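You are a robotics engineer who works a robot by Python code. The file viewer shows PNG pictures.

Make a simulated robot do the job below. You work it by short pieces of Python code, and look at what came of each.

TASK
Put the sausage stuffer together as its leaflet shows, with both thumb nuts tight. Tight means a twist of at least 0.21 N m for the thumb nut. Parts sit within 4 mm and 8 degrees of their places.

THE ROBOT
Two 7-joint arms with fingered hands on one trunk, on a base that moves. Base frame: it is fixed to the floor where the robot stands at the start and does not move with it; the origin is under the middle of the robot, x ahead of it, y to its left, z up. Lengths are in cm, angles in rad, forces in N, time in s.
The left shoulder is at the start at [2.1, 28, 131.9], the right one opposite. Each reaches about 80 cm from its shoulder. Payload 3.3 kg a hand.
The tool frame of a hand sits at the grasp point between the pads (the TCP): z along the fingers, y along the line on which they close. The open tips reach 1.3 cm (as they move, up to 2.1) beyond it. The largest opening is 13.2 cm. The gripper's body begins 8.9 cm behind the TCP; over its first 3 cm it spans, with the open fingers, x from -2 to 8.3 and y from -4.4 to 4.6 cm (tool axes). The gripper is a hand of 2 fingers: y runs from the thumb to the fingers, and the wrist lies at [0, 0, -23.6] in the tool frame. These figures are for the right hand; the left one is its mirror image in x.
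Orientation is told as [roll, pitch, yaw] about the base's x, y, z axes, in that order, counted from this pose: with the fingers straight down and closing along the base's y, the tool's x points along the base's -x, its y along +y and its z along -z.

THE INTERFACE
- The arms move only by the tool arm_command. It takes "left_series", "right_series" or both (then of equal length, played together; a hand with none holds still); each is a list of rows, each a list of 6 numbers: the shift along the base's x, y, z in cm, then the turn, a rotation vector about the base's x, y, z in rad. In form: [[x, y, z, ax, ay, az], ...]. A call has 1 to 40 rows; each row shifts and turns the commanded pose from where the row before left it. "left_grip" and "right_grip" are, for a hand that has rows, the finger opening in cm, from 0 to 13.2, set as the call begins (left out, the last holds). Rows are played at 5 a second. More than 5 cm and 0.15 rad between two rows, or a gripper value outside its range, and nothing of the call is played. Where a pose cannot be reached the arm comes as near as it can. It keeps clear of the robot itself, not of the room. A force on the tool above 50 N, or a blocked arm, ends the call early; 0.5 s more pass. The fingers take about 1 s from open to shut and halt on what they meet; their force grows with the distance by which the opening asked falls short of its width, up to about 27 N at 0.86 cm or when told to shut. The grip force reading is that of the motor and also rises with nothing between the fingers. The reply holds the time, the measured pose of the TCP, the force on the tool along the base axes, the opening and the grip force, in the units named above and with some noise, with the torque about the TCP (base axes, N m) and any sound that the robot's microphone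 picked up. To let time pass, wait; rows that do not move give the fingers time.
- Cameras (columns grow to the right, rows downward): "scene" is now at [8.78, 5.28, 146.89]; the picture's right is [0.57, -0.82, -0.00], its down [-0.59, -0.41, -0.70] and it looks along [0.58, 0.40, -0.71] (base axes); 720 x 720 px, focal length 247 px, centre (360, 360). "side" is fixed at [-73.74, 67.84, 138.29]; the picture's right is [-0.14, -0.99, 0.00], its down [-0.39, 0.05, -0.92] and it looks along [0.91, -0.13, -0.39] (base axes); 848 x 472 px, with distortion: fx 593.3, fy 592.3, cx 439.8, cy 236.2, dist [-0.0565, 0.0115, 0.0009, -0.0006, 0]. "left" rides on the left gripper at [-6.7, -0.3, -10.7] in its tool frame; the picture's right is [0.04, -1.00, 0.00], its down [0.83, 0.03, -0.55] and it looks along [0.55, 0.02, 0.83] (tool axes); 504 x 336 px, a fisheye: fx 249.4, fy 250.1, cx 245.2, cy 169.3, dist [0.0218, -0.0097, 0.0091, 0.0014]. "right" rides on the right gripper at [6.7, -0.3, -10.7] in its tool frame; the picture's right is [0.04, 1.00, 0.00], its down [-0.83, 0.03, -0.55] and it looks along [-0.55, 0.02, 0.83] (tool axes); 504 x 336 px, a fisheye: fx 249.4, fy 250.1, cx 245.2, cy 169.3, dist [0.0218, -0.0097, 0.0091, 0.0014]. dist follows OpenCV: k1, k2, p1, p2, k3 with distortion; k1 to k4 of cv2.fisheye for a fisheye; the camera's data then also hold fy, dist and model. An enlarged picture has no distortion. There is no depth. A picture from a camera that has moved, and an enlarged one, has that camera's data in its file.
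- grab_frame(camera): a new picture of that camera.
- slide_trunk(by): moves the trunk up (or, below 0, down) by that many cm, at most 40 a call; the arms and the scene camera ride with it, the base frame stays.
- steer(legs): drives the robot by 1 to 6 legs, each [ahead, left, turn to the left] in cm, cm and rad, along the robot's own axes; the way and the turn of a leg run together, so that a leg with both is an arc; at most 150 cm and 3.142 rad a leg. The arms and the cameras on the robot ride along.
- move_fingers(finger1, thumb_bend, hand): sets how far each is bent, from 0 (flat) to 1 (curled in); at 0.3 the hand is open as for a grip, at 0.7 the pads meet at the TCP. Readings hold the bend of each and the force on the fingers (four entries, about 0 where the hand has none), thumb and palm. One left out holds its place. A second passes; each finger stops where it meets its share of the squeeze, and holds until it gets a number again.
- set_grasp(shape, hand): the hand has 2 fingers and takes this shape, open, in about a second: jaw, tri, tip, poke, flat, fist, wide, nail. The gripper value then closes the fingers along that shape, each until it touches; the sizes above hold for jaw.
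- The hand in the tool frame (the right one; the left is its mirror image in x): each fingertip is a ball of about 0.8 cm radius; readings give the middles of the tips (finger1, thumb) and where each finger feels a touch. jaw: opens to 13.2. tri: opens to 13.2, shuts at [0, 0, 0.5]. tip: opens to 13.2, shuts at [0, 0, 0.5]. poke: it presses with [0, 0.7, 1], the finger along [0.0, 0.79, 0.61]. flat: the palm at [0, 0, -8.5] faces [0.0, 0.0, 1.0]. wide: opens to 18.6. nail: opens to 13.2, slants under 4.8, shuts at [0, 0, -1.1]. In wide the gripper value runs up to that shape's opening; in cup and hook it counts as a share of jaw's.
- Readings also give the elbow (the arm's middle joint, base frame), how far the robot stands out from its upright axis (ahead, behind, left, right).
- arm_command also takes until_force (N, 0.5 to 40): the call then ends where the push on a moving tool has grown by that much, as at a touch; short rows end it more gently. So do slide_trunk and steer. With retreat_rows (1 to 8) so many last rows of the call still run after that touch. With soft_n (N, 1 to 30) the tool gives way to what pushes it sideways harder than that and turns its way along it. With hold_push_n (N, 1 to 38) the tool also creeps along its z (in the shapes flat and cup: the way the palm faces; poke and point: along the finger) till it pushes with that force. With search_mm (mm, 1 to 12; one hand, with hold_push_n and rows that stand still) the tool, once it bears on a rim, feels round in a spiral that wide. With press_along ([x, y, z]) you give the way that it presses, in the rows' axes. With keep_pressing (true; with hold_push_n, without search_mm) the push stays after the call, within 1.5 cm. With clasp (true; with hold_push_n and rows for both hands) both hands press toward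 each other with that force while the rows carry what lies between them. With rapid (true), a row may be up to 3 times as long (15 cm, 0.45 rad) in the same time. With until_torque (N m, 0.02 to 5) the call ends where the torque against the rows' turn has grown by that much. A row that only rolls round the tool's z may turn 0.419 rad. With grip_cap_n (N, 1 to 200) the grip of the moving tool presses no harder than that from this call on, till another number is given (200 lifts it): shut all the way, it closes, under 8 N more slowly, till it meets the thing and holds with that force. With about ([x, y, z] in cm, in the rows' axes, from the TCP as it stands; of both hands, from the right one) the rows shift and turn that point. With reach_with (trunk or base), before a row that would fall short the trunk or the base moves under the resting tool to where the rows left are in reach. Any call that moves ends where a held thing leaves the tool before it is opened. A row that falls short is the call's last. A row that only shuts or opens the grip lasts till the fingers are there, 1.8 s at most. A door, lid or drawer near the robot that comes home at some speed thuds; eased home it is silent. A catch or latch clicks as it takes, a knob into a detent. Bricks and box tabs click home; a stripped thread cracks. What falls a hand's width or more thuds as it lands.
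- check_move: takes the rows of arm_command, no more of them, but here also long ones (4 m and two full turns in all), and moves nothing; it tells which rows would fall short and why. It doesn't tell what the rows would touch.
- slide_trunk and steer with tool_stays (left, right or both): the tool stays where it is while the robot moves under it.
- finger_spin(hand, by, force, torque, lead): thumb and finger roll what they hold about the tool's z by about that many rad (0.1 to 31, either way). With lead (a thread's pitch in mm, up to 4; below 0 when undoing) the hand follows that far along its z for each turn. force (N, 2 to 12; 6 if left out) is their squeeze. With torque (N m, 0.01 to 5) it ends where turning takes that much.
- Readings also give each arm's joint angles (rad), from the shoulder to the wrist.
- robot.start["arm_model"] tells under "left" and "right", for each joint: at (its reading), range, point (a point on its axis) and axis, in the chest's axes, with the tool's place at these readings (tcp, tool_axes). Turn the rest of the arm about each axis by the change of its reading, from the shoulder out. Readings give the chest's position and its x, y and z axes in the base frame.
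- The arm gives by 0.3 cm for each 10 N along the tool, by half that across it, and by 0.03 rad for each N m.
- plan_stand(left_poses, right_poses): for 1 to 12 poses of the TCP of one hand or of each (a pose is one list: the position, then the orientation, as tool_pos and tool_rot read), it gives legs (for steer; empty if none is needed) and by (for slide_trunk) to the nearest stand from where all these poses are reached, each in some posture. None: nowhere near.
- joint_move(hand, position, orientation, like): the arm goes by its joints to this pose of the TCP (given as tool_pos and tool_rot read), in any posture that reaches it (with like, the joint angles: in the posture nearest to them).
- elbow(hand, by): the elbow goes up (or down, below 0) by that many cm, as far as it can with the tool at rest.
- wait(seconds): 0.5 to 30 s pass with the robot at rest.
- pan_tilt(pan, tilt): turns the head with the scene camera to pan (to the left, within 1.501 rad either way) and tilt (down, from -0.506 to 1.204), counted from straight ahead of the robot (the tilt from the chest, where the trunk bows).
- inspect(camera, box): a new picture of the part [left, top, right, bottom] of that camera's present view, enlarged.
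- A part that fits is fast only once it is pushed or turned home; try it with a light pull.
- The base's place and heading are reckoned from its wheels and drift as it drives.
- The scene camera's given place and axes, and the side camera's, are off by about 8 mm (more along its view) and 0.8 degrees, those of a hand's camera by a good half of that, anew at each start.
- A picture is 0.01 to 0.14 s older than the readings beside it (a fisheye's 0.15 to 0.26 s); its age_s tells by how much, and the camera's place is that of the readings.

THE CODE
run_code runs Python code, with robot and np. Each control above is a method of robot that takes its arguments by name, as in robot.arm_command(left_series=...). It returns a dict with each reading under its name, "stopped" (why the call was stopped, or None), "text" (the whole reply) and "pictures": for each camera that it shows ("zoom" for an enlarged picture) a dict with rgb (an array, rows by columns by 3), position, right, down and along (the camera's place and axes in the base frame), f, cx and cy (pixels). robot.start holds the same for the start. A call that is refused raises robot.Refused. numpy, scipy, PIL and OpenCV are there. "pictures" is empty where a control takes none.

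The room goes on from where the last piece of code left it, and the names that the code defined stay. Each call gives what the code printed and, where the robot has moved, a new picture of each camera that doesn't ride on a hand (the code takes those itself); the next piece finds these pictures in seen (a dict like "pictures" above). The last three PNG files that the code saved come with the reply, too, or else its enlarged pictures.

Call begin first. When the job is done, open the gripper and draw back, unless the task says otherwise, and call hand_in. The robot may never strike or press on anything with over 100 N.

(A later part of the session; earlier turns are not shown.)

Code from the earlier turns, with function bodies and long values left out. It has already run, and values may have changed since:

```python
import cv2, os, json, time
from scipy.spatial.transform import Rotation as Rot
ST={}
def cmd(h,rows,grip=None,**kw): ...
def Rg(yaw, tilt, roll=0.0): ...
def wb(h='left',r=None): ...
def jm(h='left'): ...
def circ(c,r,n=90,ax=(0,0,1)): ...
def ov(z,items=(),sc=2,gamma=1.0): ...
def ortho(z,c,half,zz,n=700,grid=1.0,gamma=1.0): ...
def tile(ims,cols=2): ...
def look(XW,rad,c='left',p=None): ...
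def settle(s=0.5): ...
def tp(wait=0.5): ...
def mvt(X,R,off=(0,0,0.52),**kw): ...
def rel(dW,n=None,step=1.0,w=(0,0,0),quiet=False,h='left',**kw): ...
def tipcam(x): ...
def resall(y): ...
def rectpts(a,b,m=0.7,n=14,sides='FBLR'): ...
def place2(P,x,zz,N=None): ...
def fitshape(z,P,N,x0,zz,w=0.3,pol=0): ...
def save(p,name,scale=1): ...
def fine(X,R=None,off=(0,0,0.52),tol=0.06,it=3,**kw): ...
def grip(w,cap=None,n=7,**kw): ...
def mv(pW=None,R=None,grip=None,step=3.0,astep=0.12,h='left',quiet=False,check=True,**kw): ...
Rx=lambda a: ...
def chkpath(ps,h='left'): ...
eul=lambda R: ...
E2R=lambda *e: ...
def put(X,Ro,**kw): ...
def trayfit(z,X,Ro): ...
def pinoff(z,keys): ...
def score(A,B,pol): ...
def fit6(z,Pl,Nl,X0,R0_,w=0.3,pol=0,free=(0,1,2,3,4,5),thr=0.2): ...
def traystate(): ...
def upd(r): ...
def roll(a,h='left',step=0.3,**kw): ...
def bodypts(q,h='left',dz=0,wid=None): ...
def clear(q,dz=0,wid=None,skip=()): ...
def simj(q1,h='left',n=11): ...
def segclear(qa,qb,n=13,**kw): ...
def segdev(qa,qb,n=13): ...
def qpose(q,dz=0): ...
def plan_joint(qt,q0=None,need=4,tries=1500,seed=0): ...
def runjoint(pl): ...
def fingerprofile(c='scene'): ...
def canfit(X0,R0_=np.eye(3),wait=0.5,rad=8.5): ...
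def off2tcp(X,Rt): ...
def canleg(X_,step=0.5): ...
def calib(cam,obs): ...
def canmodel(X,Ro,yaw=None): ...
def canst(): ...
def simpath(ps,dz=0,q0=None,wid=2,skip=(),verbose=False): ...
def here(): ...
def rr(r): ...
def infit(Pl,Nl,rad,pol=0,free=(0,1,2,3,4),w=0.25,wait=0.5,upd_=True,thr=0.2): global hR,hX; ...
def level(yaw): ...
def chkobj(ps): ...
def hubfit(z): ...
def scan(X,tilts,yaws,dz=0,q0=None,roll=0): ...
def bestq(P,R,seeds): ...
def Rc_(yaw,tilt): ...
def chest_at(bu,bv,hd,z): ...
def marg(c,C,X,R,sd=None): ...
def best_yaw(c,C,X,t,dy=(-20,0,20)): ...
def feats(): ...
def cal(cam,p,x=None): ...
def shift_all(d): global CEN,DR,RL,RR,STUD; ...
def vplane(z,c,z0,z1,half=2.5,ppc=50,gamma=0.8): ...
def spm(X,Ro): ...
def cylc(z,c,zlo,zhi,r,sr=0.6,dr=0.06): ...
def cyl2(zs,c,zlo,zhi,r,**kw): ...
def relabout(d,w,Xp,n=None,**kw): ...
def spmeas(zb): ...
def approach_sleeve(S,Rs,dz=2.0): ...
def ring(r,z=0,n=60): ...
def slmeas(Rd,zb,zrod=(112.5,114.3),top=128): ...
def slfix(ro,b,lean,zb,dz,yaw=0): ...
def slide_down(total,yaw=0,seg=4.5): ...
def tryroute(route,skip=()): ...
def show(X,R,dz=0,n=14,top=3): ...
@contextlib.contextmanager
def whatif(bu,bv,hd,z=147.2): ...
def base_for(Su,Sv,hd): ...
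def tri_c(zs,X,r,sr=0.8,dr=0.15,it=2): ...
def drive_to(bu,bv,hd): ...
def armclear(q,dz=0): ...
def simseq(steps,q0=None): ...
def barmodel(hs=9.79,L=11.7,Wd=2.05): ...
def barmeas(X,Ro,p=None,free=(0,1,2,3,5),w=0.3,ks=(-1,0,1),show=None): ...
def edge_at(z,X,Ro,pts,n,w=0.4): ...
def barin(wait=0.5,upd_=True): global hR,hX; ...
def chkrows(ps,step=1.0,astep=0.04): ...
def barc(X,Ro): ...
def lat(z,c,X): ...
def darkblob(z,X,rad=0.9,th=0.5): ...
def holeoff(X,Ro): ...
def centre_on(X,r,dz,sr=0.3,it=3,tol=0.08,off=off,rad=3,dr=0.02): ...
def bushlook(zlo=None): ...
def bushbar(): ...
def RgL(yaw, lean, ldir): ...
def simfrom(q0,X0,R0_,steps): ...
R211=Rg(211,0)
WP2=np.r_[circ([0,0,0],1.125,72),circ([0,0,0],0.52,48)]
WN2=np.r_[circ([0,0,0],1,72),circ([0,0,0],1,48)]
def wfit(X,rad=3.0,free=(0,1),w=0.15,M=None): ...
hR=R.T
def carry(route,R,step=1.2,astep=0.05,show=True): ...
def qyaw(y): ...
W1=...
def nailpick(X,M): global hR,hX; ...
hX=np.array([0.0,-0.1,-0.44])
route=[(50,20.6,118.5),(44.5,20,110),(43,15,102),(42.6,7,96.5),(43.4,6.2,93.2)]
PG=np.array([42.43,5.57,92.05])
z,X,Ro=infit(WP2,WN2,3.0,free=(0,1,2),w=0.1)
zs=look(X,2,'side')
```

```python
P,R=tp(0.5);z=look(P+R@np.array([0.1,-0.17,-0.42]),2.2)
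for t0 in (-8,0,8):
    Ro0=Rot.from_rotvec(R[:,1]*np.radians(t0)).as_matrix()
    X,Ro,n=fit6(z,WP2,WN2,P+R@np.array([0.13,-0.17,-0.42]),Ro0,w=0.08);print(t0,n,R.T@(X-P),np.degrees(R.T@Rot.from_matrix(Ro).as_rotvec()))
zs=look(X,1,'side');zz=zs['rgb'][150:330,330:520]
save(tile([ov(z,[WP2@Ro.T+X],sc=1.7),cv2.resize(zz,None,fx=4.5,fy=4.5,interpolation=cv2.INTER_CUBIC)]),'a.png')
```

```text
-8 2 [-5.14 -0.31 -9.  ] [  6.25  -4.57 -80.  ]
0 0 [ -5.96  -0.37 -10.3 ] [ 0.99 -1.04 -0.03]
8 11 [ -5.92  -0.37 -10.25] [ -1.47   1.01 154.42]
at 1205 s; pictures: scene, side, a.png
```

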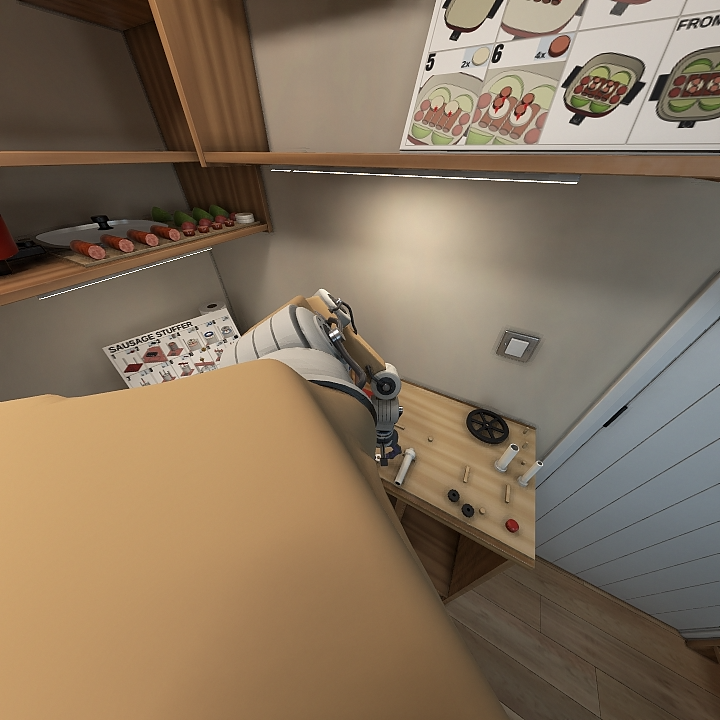

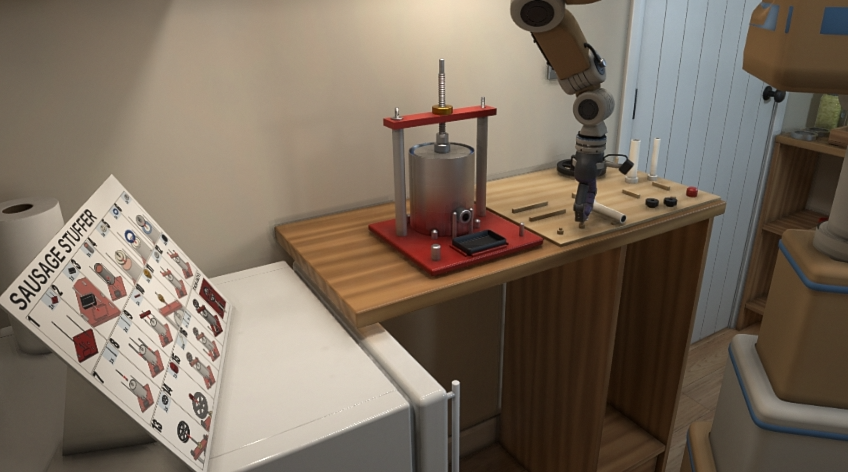

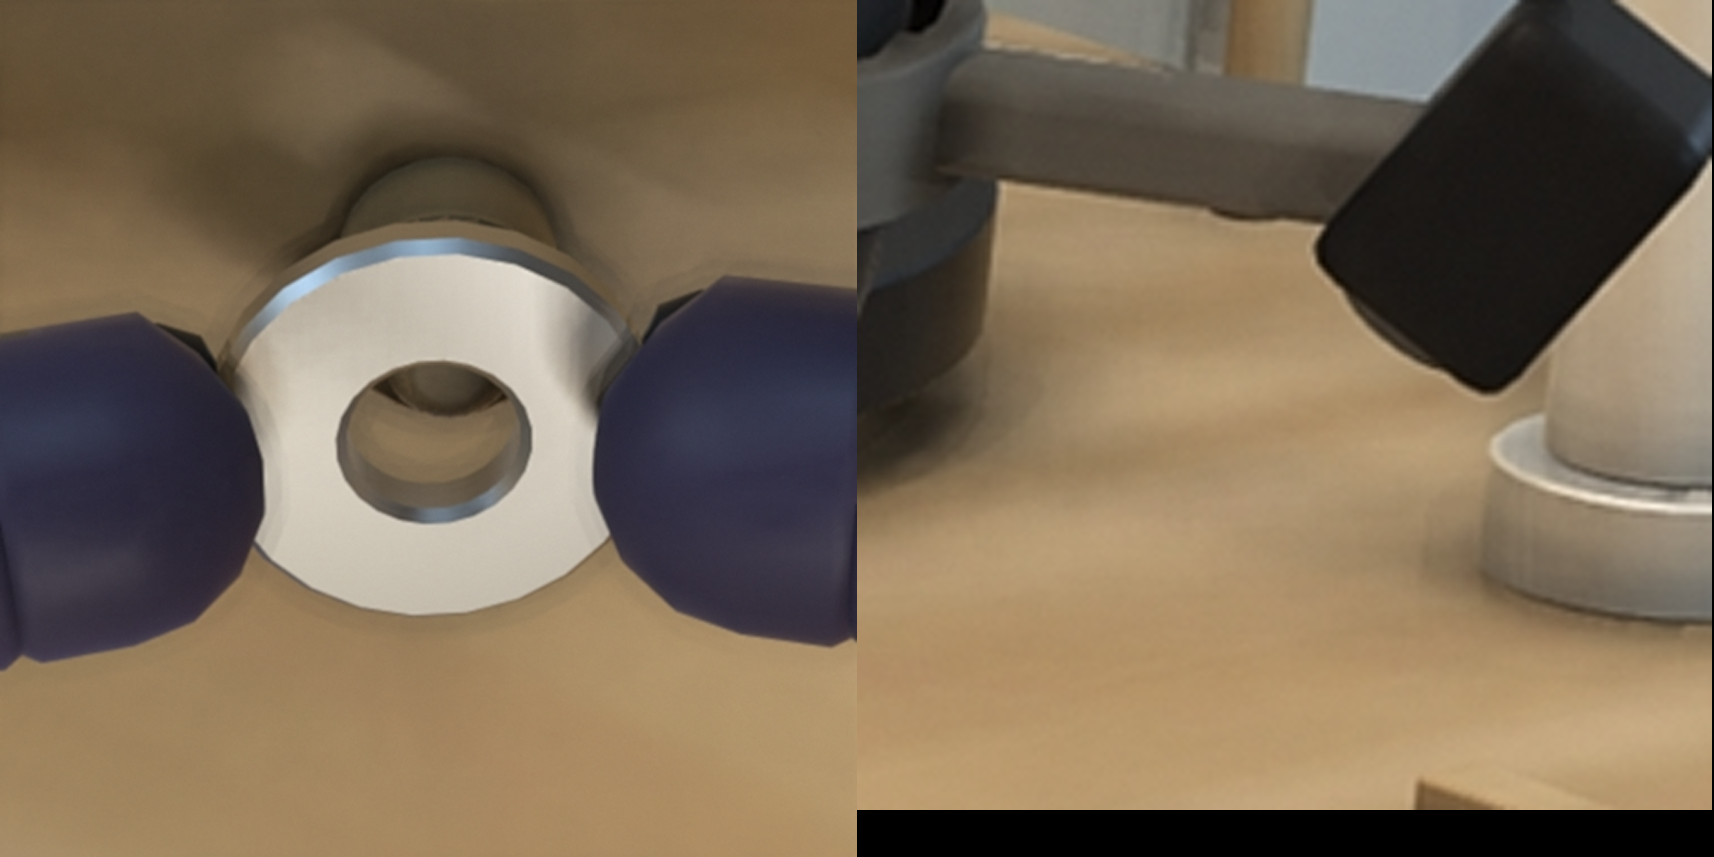

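```python
hX=np.array([0.15,-0.17,-0.40])
r=rel([0.12,0.12,-0.4],step=0.1,until_force=1.5)
P,R=tp(0.5);z0=look(P+R@hX,2.2)
if not r['stopped']: r=rel([0,0,-1.0],step=0.1,until_force=1.5)
P,R=tp(0.5);z=look(P+R@hX,2.2);zs=look(P,1,'side');zz=zs['rgb'][150:330,330:520];print(P)
save(tile([ov(z0,[],sc=1.2),ov(z,[],sc=1.2),cv2.resize(zz,None,fx=3.2,fy=3.2,interpolation=cv2.INTER_CUBIC)],3),'a.png')
```

```text
t 1206.7 W [42.33  5.26 92.08] roll,tilt,yaw [   0.29    0.11 -148.97] F [-0.1  0.8  0.1] M [-0.01 -0.02  0.01] w 1.5 gf 4.9 stop: None
t 1209.4 W [42.25  5.3  91.46] roll,tilt,yaw [   0.46    0.06 -148.91] F [ 0.5 -0.3  0. ] M [ 0.01 -0.04  0.03] w 1.5 gf 5.3 stop: stopped in row 8 (left hand): the force on the tool changed by as much as was asked; the commanded pose now lies on the row's line, as far along as the tool got
[42.39  5.29 91.62]
at 1210 s; pictures: scene, side, a.png
```

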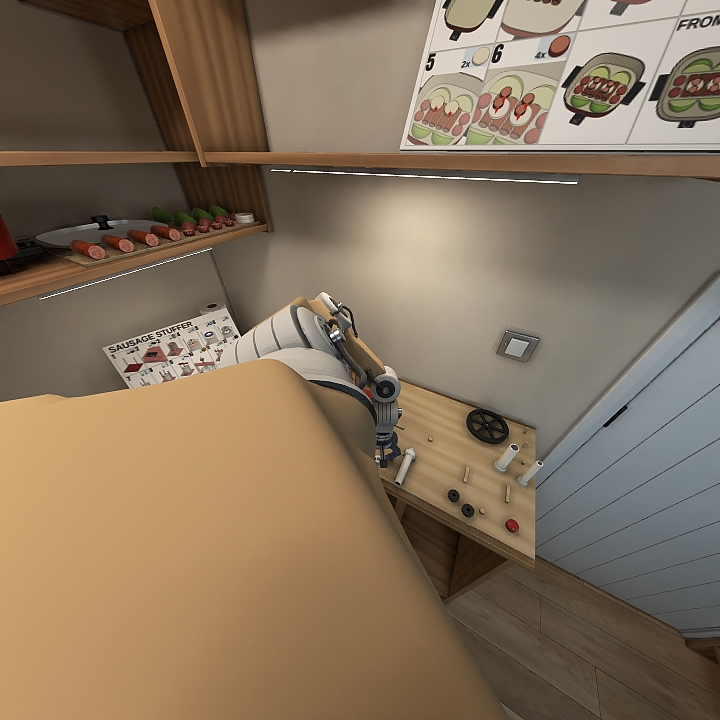

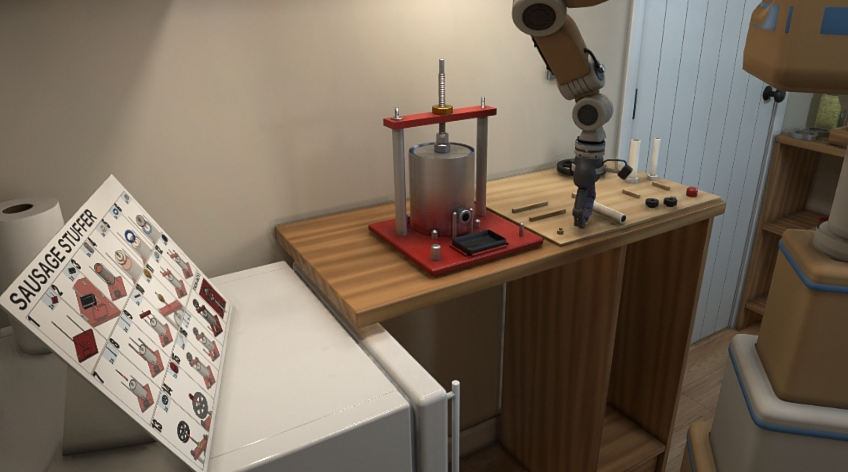

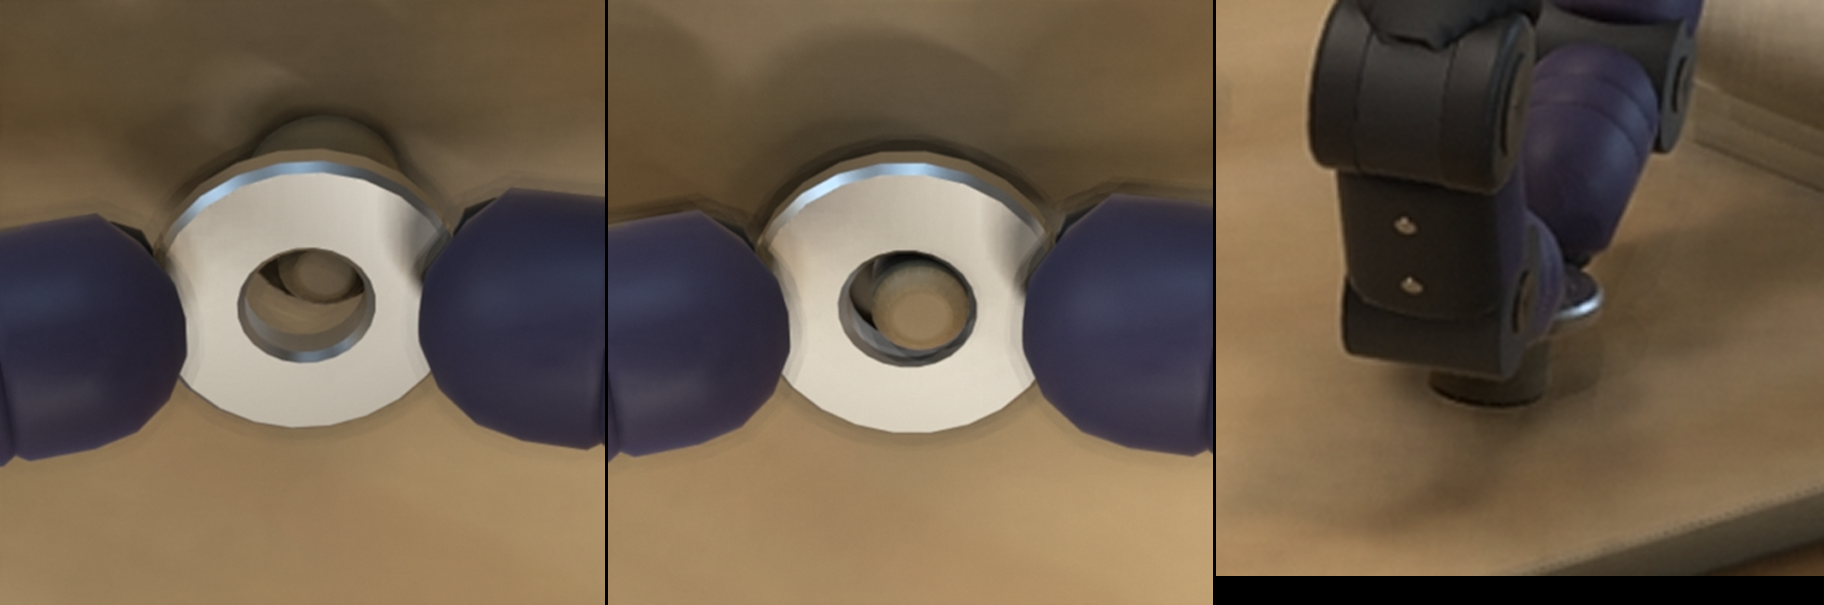

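```python
grip(3.2,n=6);rel([0,0,3.0],step=0.8)
z,W1,P,R=wfit(np.array([42.43,5.57,91.86]),M=(WP2,WN2),w=0.12)
mv(np.array([43,5,99.0]),Rg(250,0),step=1.5,astep=0.1);jm()
r=upd(robot.set_grasp(shape='jaw',hand='left'));grip(3.6,cap=200)
z1=look(np.array([55,-10,91.]),24,'scene');save(z1,'a.png')
```

```text
t 1212.0 W [42.26  5.29 91.47] roll,tilt,yaw [   0.46    0.06 -148.91] F [-0.3  0.3  0.2] M [-0.04  0.02 -0.02] w 3.15 gf 0.2 stop: None
  fingers [0.0, 0.0, 0.1, 0.1, 0.1, 0.0] [[0.08, 2.41, -1.04], [0.02, -2.57, -1.07]]
t 1213.2 W [42.36  5.18 94.7 ] roll,tilt,yaw [   0.46   -0.   -148.91] F [0.2 0.5 0.6] M [ 0.04  0.01 -0.02] w 3.15 gf 0.1 stop: None
washer [42.5   5.44 91.86] 89 tool [ 0.22 -0.22  2.69]
t 1215.5 W [42.95  5.08 99.03] roll,tilt,yaw [  -0.17   -0.   -109.89] F [-0.6 -0.3  0.1] M [ 0.01 -0.01  0.01] w 3.15 gf 0.1 stop: None
q [ 0.56  1.35 -1.25  1.98 -1.   -0.43  2.49] margin [1.71 1.22 1.31 0.54 0.47 1.58 0.51] elbow [ 42.58  22.56 140.13] chest z 147.33
t 1219.6 W [42.96  5.07 99.  ] roll,tilt,yaw [  -0.11   -0.06 -110.18] F [ 0.2 -0.4  0.1] M [ 0.02  0.01 -0.04] w 3.52 gf 0.1 stop: None
  fingers [0.1, 0.0, 0.0, 0.1, 0.0, 0.1] [[0.02, 2.47, 0.51], [0.03, -2.61, 0.56]]
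at 1220 s; pictures: scene, side, a.png
```

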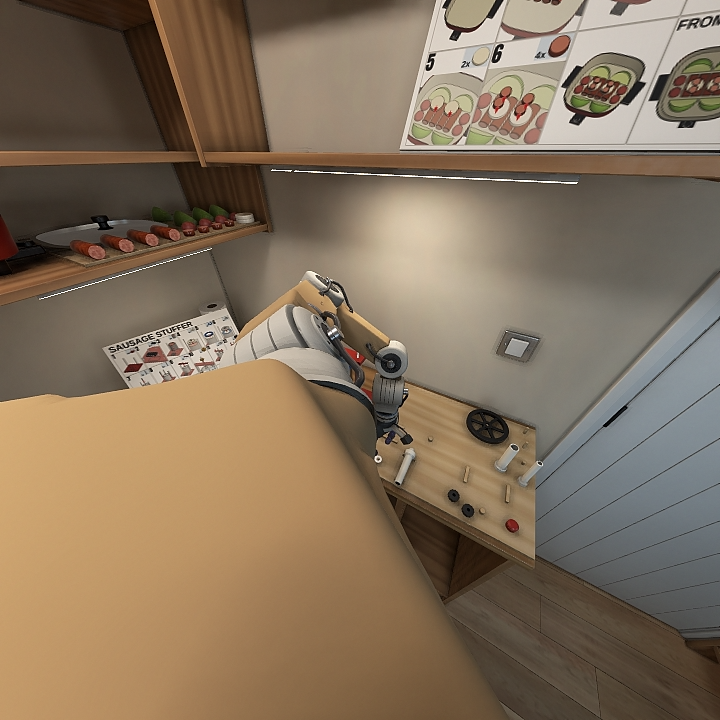

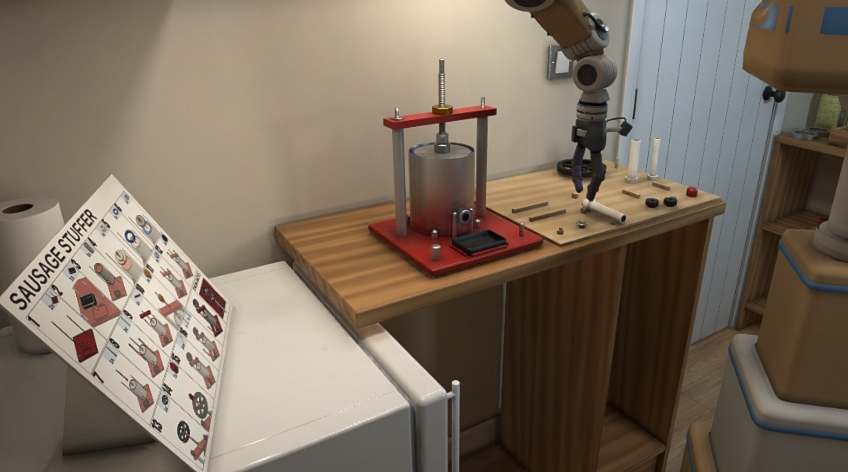

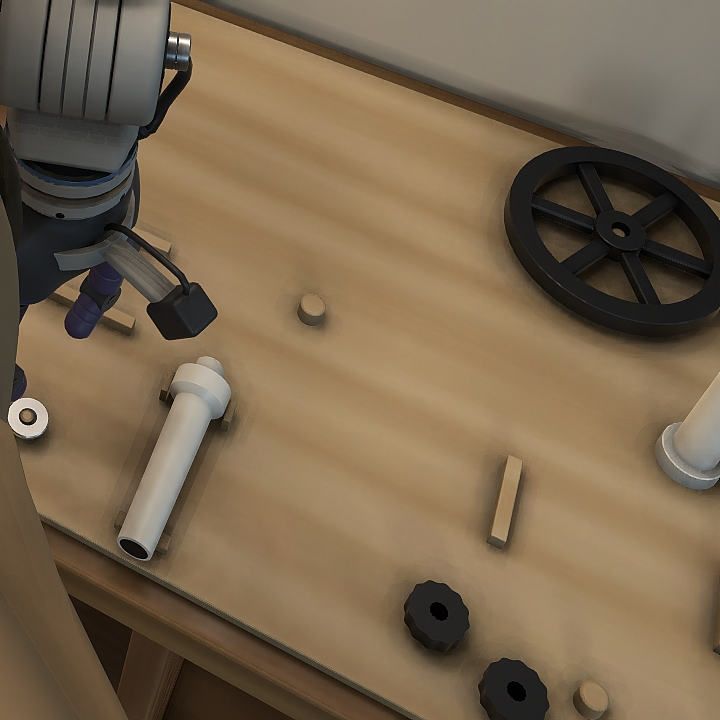

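```python
save(ortho(z1,(54,-8),18,91.0,n=900,grid=2),'a.png')
RP=Rg(270,60)
simseq([((42.5,6.5,96.5),Rg(265,35),0),((42.5,7.2,93.5),RP,0),((42.5,5.0,91.5),RP,0),((43,4,96),Rg(265,50),0),((48,-4,98),Rg(250,0),0),((52,-8,97),Rg(130,0),0),((53,-10,92),Rg(120,-47),0)])
```

```text
(42.5, 6.5, 96.5) 0 [ 0.13  1.47 -1.47  1.64  0.19  0.28  2.34] m 0.57 (6.2, 'bar0') elbow [ 39.82  26.52 141.7 ]
(42.5, 7.2, 93.5) 0 [-0.31  0.96 -0.94  0.85  0.52  1.    2.45] m 0.50 (2.0, 'counter') elbow [ 31.9   26.03 129.35]
(42.5, 5.0, 91.5) 0 [-0.23  0.89 -0.96  0.78  0.43  1.01  2.38] m 0.59 (0.0, 'counter') elbow [ 31.73  24.23 127.55]
(43, 4, 96) 0 [-0.18  1.28 -1.13  1.35  0.32  0.62  2.34] m 0.62 (1.1, 'counter') elbow [ 37.43  26.79 136.52]
(48, -4, 98) 0 [ 0.89  1.04 -1.39  1.6  -1.14 -0.34  2.49] m 0.32 (4.5, 'bar0') elbow [ 44.95  13.94 136.96]
(52, -8, 97) 0 [ 1.27  0.84 -1.99  1.35 -0.9  -0.06  0.46] m 0.41 (13.0, 'counter') elbow [ 46.74   6.72 140.11]
(53, -10, 92) 0 [ 0.63  0.97 -1.97  1.31  0.55 -0.19 -0.13] m 0.60 (3.2, 'counter') elbow [ 41.66  15.92 131.83]
at 1220 s; pictures: a.png
```

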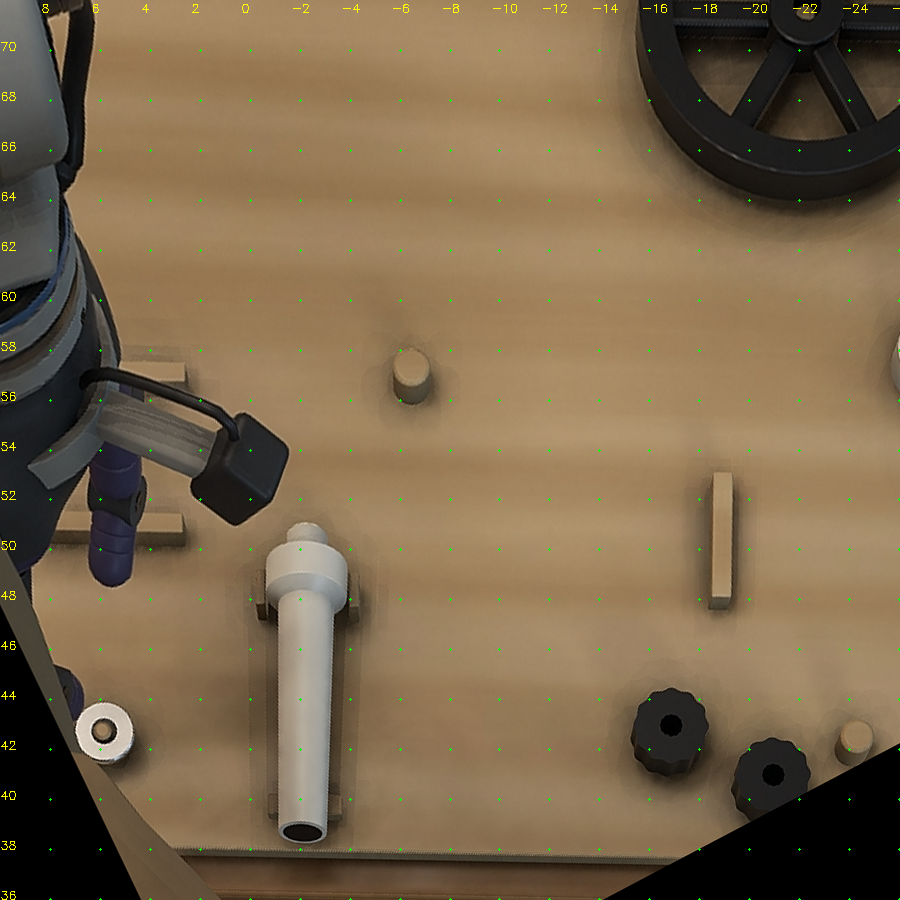

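```python
rt=[((42.5,6.5,97.0),Rg(265,35)),((42.5,7.5,94.6),RP)]
if chkrows(rt,step=1.5,astep=0.08):
    carry(rt,None,step=1.5,astep=0.08)
    z,W1,P,R=wfit(np.array([42.45,5.5,91.86]),M=(WP2,WN2),w=0.25);z,W1,P,R=wfit(W1,M=(WP2,WN2),free=(0,1,2),w=0.1)
    zs=look(np.array([43,15,96]),14,'side')
    save(tile([ov(z,[WP2+W1],sc=1.5),ov(zs,[],sc=1.2,gamma=0.8)]),'a.png')
```

```text
15 rows: every row is in reach
t 1221.8 W [42.53  6.57 96.87] roll,tilt,yaw [ -0.4   35.18 -94.77] F [-0.   0.7  0.4] M [ 0.   -0.02 -0.02] w 3.52 gf 0.0 stop: None
q [ 0.13  1.49 -1.48  1.67  0.19  0.28  2.34] margin [1.28 1.07 1.09 0.84 1.28 1.73 0.66] elbow [ 39.87  26.86 142.42] chest z 147.19
t 1223.5 W [42.37  7.41 94.66] roll,tilt,yaw [  0.    59.99 -90.07] F [-0.1  0.8 -0.3] M [-0.    0.02 -0.03] w 3.52 gf 0.1 stop: None
q [-0.25  1.   -1.23  0.83  0.9   0.91  2.74] margin [0.91 1.4  1.34 0.8  0.57 1.1  0.26] elbow [ 32.62  26.09 129.44] chest z 147.25
washer [42.46  5.64 91.86] 108 tool [1.43 0.01 3.08]
washer [42.48  5.65 91.93] 97 tool [1.38 0.02 3.02]
at 1224 s; pictures: scene, side, a.png
```

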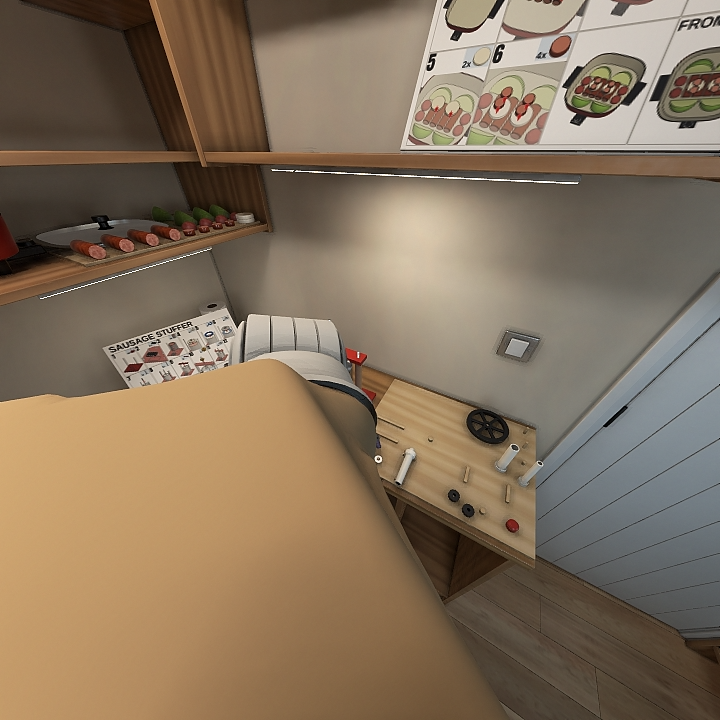

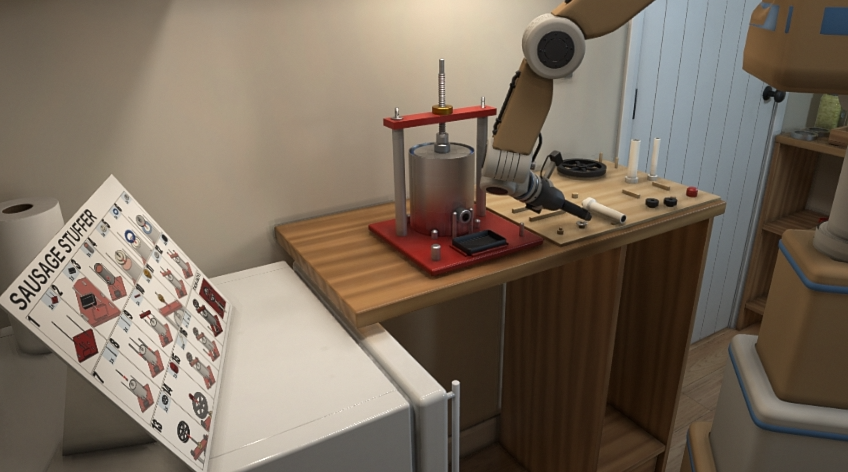

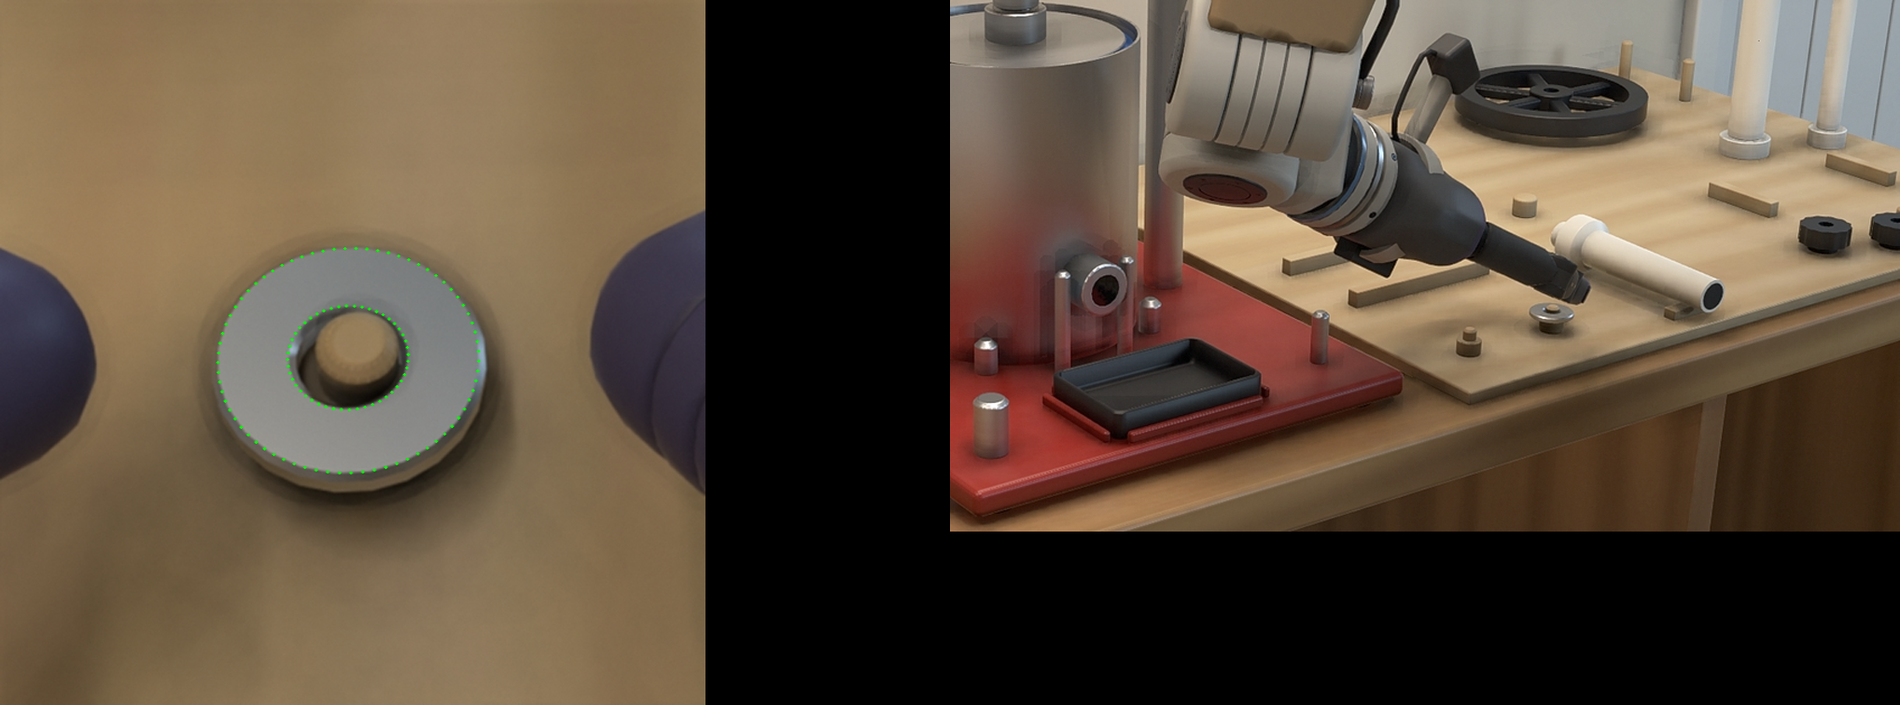

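```python
offj=np.array([0.0,-0.05,0.47])
rel(W1-[0,0,0.15]+[0,0,0.6]-(P+R@offj),step=0.5,until_force=2)
for i in range(4):
    z,W1,P,R=wfit(W1,M=(WP2,WN2),w=0.2);z,W1,P,R=wfit(W1,M=(WP2,WN2),free=(0,1,2),w=0.1);d=W1-[0,0,0.15]-(P+R@offj);print(d)
    if (abs(d[2])<0.06 and abs(d[1])<0.1 and abs(d[0])<0.2) or i==3: break
    r=rel(d*(0.8 if i==0 else 1),step=0.15,until_force=2)
    if r['stopped']: break
zs=look(W1,1,'side');zz=zs['rgb'][130:350,310:540];jm();print(ST['left_fingertips'])
save(tile([ov(z,[WP2+W1],sc=1.5),cv2.resize(zz,None,fx=3.5,fy=3.5,interpolation=cv2.INTER_CUBIC)]),'a.png')
```

```text
t 1226.2 W [42.49  5.96 92.64] roll,tilt,yaw [  0.06  59.99 -90.07] F [-0.1  0.4 -0.5] M [ 0.04 -0.01 -0.01] w 3.52 gf 0.1 stop: None
washer [42.46  5.73 91.93] 103 tool [ 0.35 -0.03  0.57]
washer [42.46  5.73 91.91] 103 tool [ 0.36 -0.04  0.6 ]
[ 0.01  0.07 -0.52]
t 1228.2 W [42.48  6.02 92.1 ] roll,tilt,yaw [  0.    59.99 -90.07] F [-0.1  0.7 -0.3] M [0. 0. 0.] w 3.52 gf 0.0 stop: None
washer [42.44  5.74 91.91] 55 tool [-0.11 -0.01  0.43]
washer [42.45  5.67 91.76] 103 tool [-0.02 -0.01  0.58]
[ 0.04 -0.1  -0.19]
t 1230.1 W [42.49  5.92 92.08] roll,tilt,yaw [  0.06  59.99 -90.07] F [ 1.  -1.  -0.1] M [-0.01 -0.05  0.01] w 3.52 gf 0.0 stop: None
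washer [42.42  5.61 91.76] 106 tool [-0.05  0.05  0.37]
washer [42.42  5.63 91.8 ] 101 tool [-0.08  0.05  0.33]
[ 0.1   0.08 -0.01]
q [-0.2   0.89 -1.15  0.71  0.75  0.98  2.64] margin [0.95 1.29 1.42 0.67 0.72 1.02 0.36] elbow [ 31.49  24.14 127.02] chest z 147.23
[[0.02, 2.47, 0.51], [0.03, -2.61, 0.56]]
at 1231 s; pictures: scene, side, a.png
```

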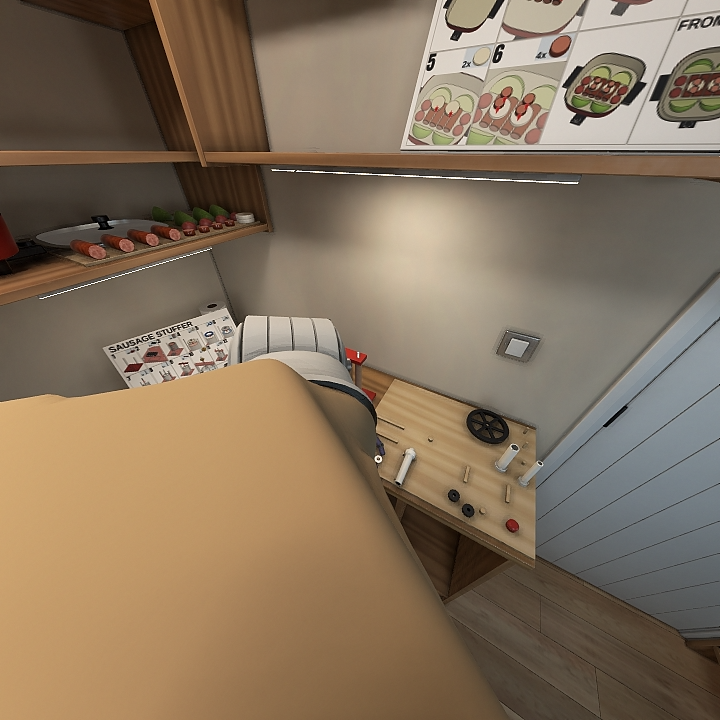

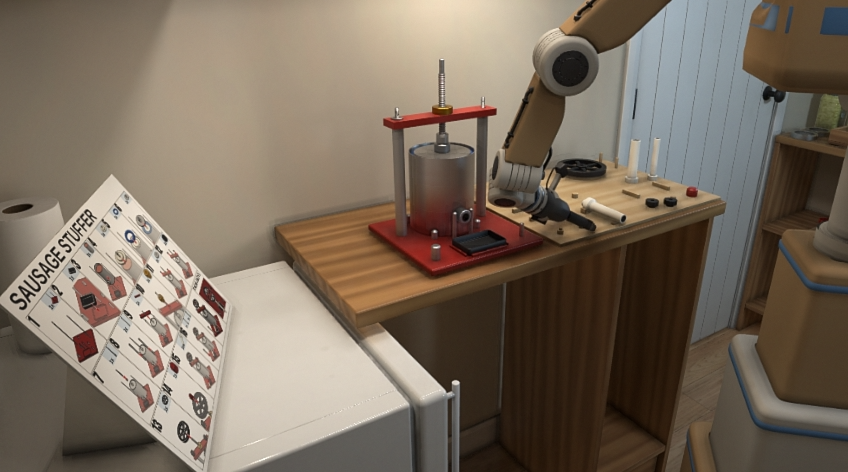

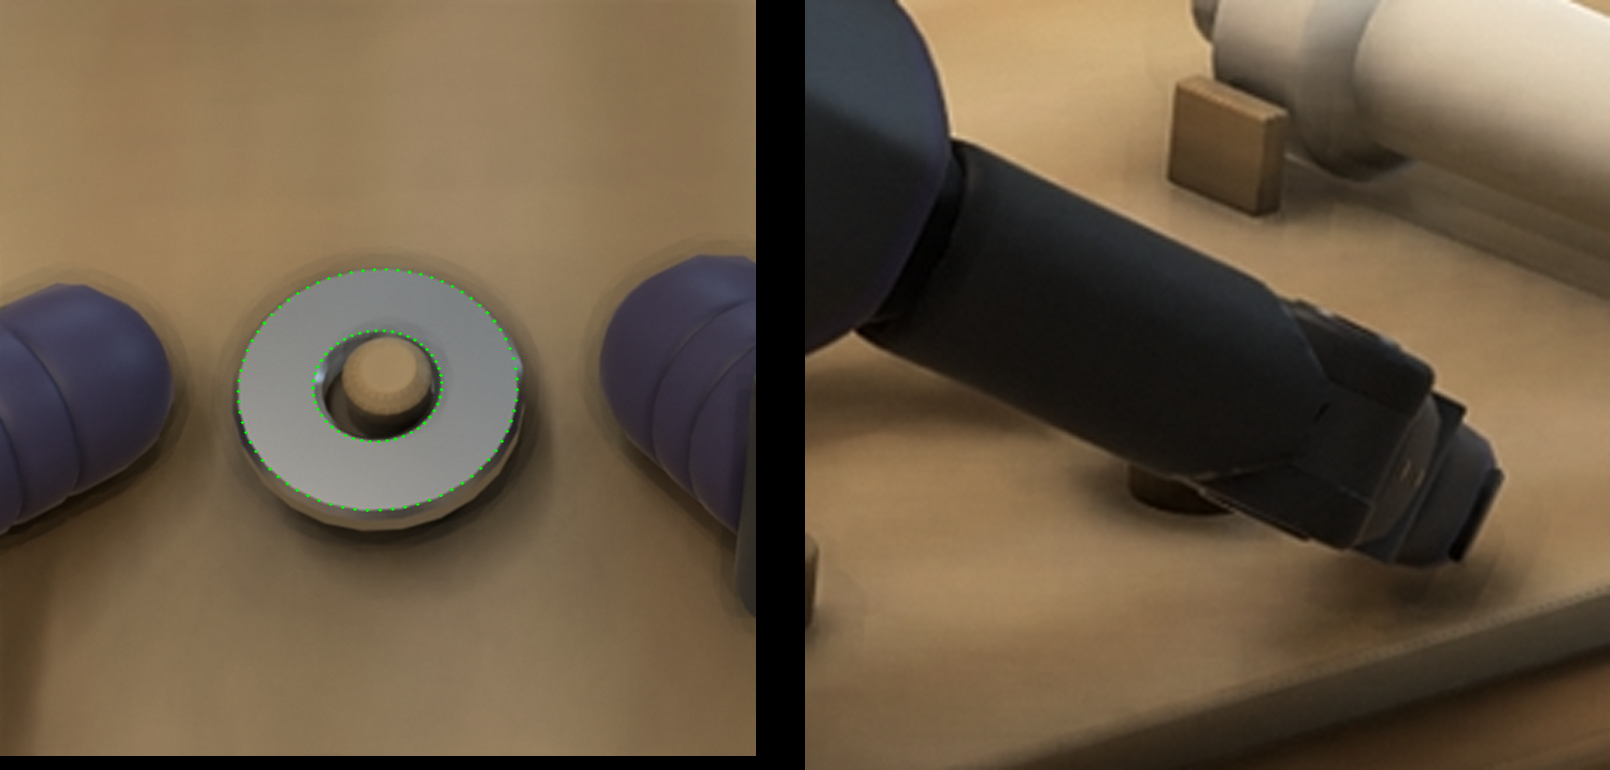

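```python
grip(0.0,cap=4,n=13);print(ST.get('left_touch'))
z0,W1,P,R=wfit(W1,M=(WP2,WN2),free=(0,1,2),w=0.1);hX=R.T@(W1-P);hR=R.T
rel([0,0,0.35],n=2)
for i in range(3):
    z,X,Ro=infit(WP2,WN2,3.0,free=(0,1,2),w=0.1,wait=0.5 if i==0 else 2.0)
    P,R=tp(0);T=np.array(ST['left_fingertips']).mean(0);print('   mid-plane minus ball centre',X-[0,0,0.15]-(P+R@T),ST['left_width'])
save(tile([ov(z0,[WP2+W1],sc=1.5),ov(z,[WP2@Ro.T+X],sc=1.5)]),'a.png')
```

```text
t 1234.5 W [42.48  5.91 92.08] roll,tilt,yaw [  0.06  59.99 -90.07] F [ 0.5 -0.6  0. ] M [-0.01  0.01 -0.03] w 2.0 gf 4.0 stop: None
  fingers [3.7, 0.1, 0.0, 0.0, 3.9, 0.0] [[-0.02, 1.74, 0.48], [-0.05, -1.85, 0.53]]
[[0.07, 1.17, 0.39], [0.04, -1.04, 0.56]]
washer [42.43  5.74 91.89] 94 tool [-0.1   0.05  0.2 ]
t 1235.7 W [42.39  5.85 92.33] roll,tilt,yaw [ -0.    59.87 -90.07] F [-0.5  0.6  0.4] M [-0.02  0.04  0.  ] w 2.02 gf 4.2 stop: None
1236.2 obj [42.36  5.69 92.37] [0.06 0.04 0.09] 82 / 120 in hand [-0.14  0.02  0.12] F [ 0.1 -0.1 -0.1] [[-0.06, 1.14, 0.38], [-0.07, -1.14, 0.47]]
   mid-plane minus ball centre [0.13 0.3  0.15] 2.02
1238.2 obj [42.38  5.65 92.32] [0.05 0.05 0.09] 88 / 120 in hand [-0.11  0.05  0.17] F [-0.9 -0.6 -0.6] [[0.04, 1.16, 0.33], [-0.05, -0.96, 0.54]]
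   mid-plane minus ball centre [0.07 0.25 0.11] 1.93
1240.2 obj [42.37  5.65 92.32] [0.05 0.05 0.09] 91 / 120 in hand [-0.11  0.04  0.17] F [-1.1  0.   0.4] [[0.0, 1.14, 0.35], [-0.12, -1.07, 0.56]]
   mid-plane minus ball centre [0.06 0.25 0.11] 1.93
at 1240 s; pictures: scene, side, a.png
```

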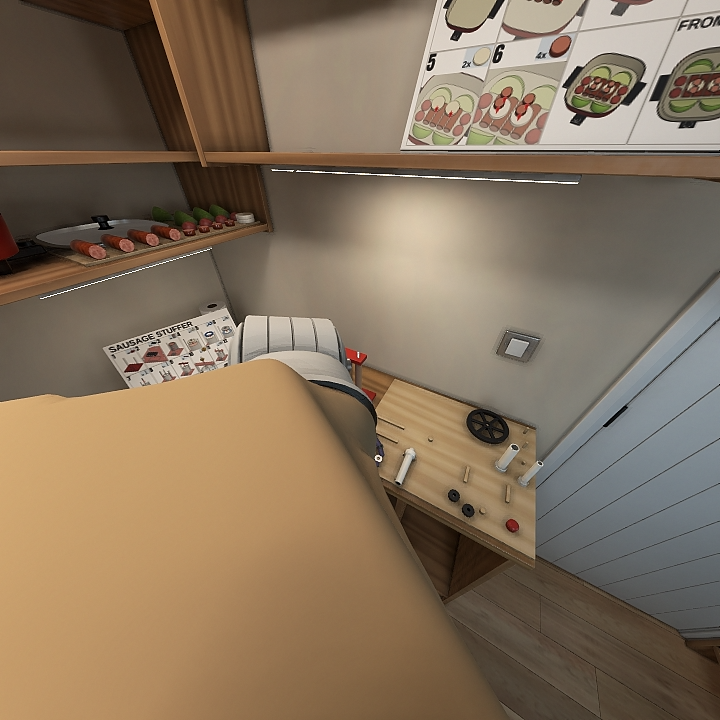

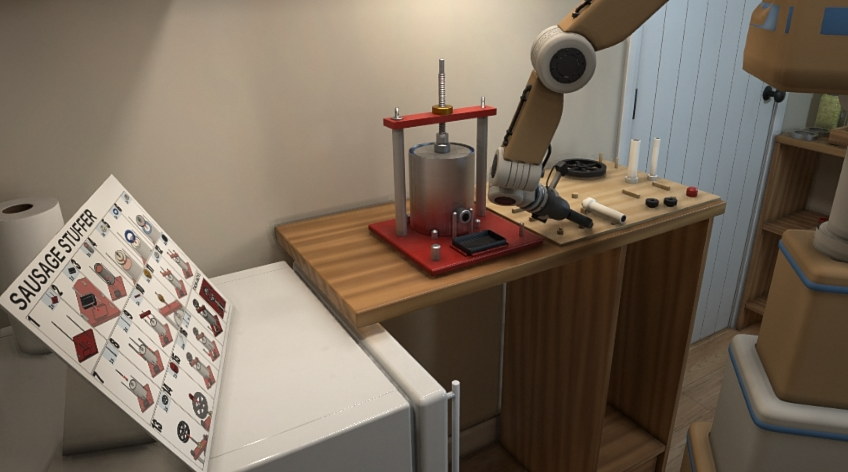

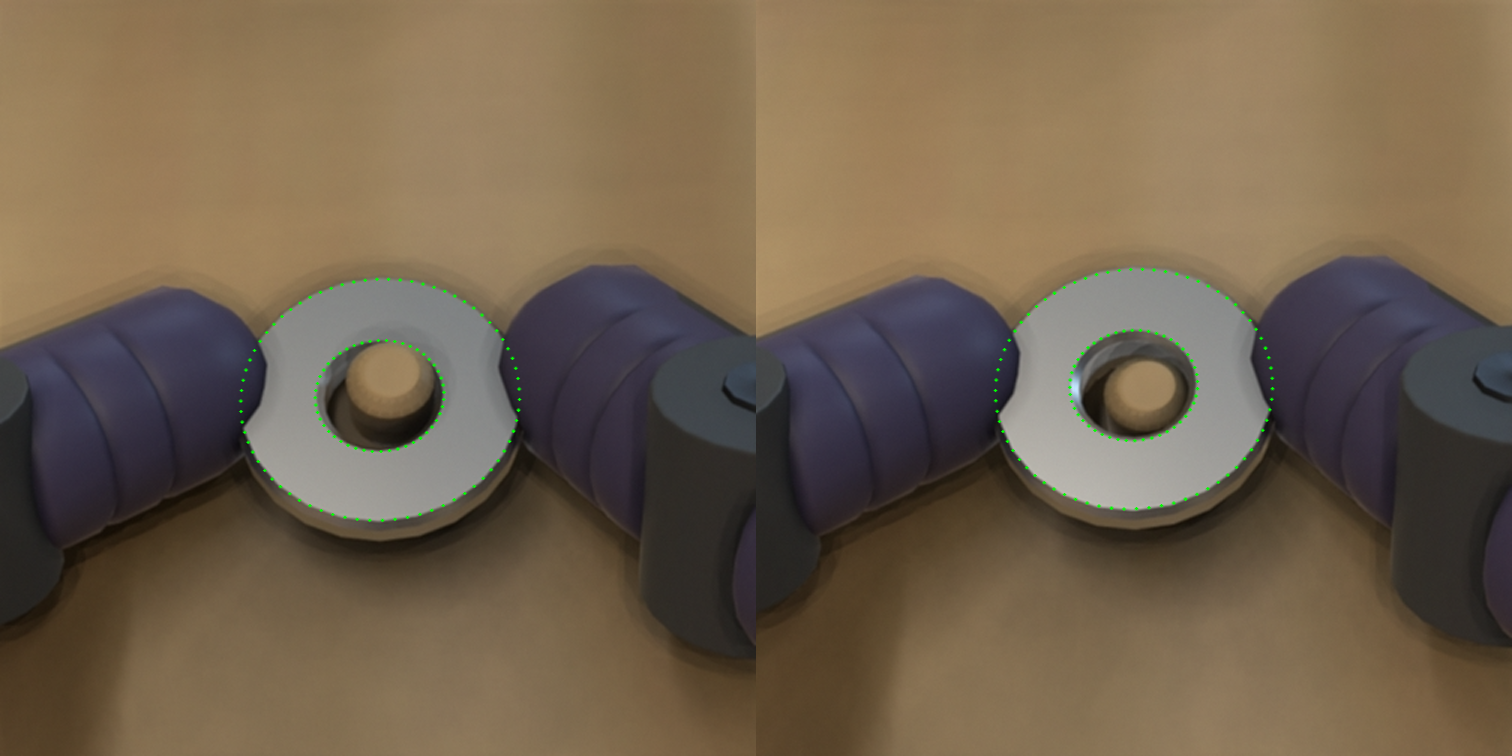

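```python
RE=Rg(85,-47)
rt=[((42.4,5.8,93.8),RP),((43,4,96),Rg(262,45)),((48,-5,96.3),Rg(235,0)),((51,-9.5,95.3),Rg(170,0)),((52.3,-11,94.6),Rg(105,-10)),((53.3,-12.3,93.3),RE)]
if chkrows(rt,step=1.6,astep=0.145):
    for X,Rn in rt:
        mv(np.array(X,float),Rn,step=1.6 if X[2]!=93.8 else 0.6,astep=0.13,check=False);print('   ',ST.get('left_touch'))
    jm();P,R=tp(0.5);X=P+R@hX;z=look(X,3.5);zs=look(P+[0,4,3],8,'side');print(X,(R@hR)[:,2])
    save(tile([ov(z,[WP2@(R@hR).T+X],sc=1.5),ov(zs,[],sc=1.2,gamma=0.8)]),'a.png')
```

```text
33 rows: every row is in reach
t 1241.1 W [42.51  5.85 93.7 ] roll,tilt,yaw [  0.06  59.93 -89.95] F [-0.6  0.7 -0.4] M [ 0.05 -0.01  0.01] w 1.95 gf 3.5 stop: None
    [[0.11, 1.14, 0.32], [-0.13, -1.1, 0.55]]
t 1242.3 W [42.89  4.11 95.99] roll,tilt,yaw [ -0.06  44.92 -97.98] F [ 1.2 -1.  -0.4] M [ 0.02 -0.02 -0.02] w 1.95 gf 4.2 stop: None
    [[-0.05, 1.17, 0.4], [-0.02, -1.13, 0.47]]
t 1244.4 W [48.08 -4.94 96.54] roll,tilt,yaw [   0.06   -0.06 -125.13] F [-0.1 -0.5  0. ] M [0.   0.01 0.  ] w 1.95 gf 4.4 stop: None
    [[0.01, 1.24, 0.4], [-0.05, -1.05, 0.47]]
t 1247.2 W [51.07 -9.69 95.06] roll,tilt,yaw [  0.11   0.23 170.01] F [-0.1 -0.4 -1.3] M [ 0.01 -0.03 -0.04] w 1.95 gf 3.9 stop: None
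    [[-0.02, 1.16, 0.4], [0.02, -1.03, 0.44]]
t 1249.4 W [ 52.16 -11.03  94.54] roll,tilt,yaw [  0.11 -10.43 104.97] F [-0.4  0.7  0.2] M [-0.01 -0.02 -0.03] w 1.93 gf 3.7 stop: None
    [[0.04, 1.21, 0.45], [0.04, -1.07, 0.5]]
t 1251.3 W [ 53.24 -12.18  93.31] roll,tilt,yaw [ -0.06 -46.64  85.26] F [-0.5  0.3 -0.5] M [-0.02 -0.01 -0.01] w 1.92 gf 4.0 stop: None
    [[0.03, 1.24, 0.55], [0.01, -1.13, 0.5]]
q [ 0.71  0.94 -1.82  0.96  0.19  0.55 -0.5 ] margin [1.86 1.34 0.75 0.93 1.27 1.46 2.51] elbow [ 42.6   13.75 132.13] chest z 147.33
[ 53.32 -12.39  93.31] [ 0.08  0.95 -0.29]
at 1252 s; pictures: scene, side, a.png
```

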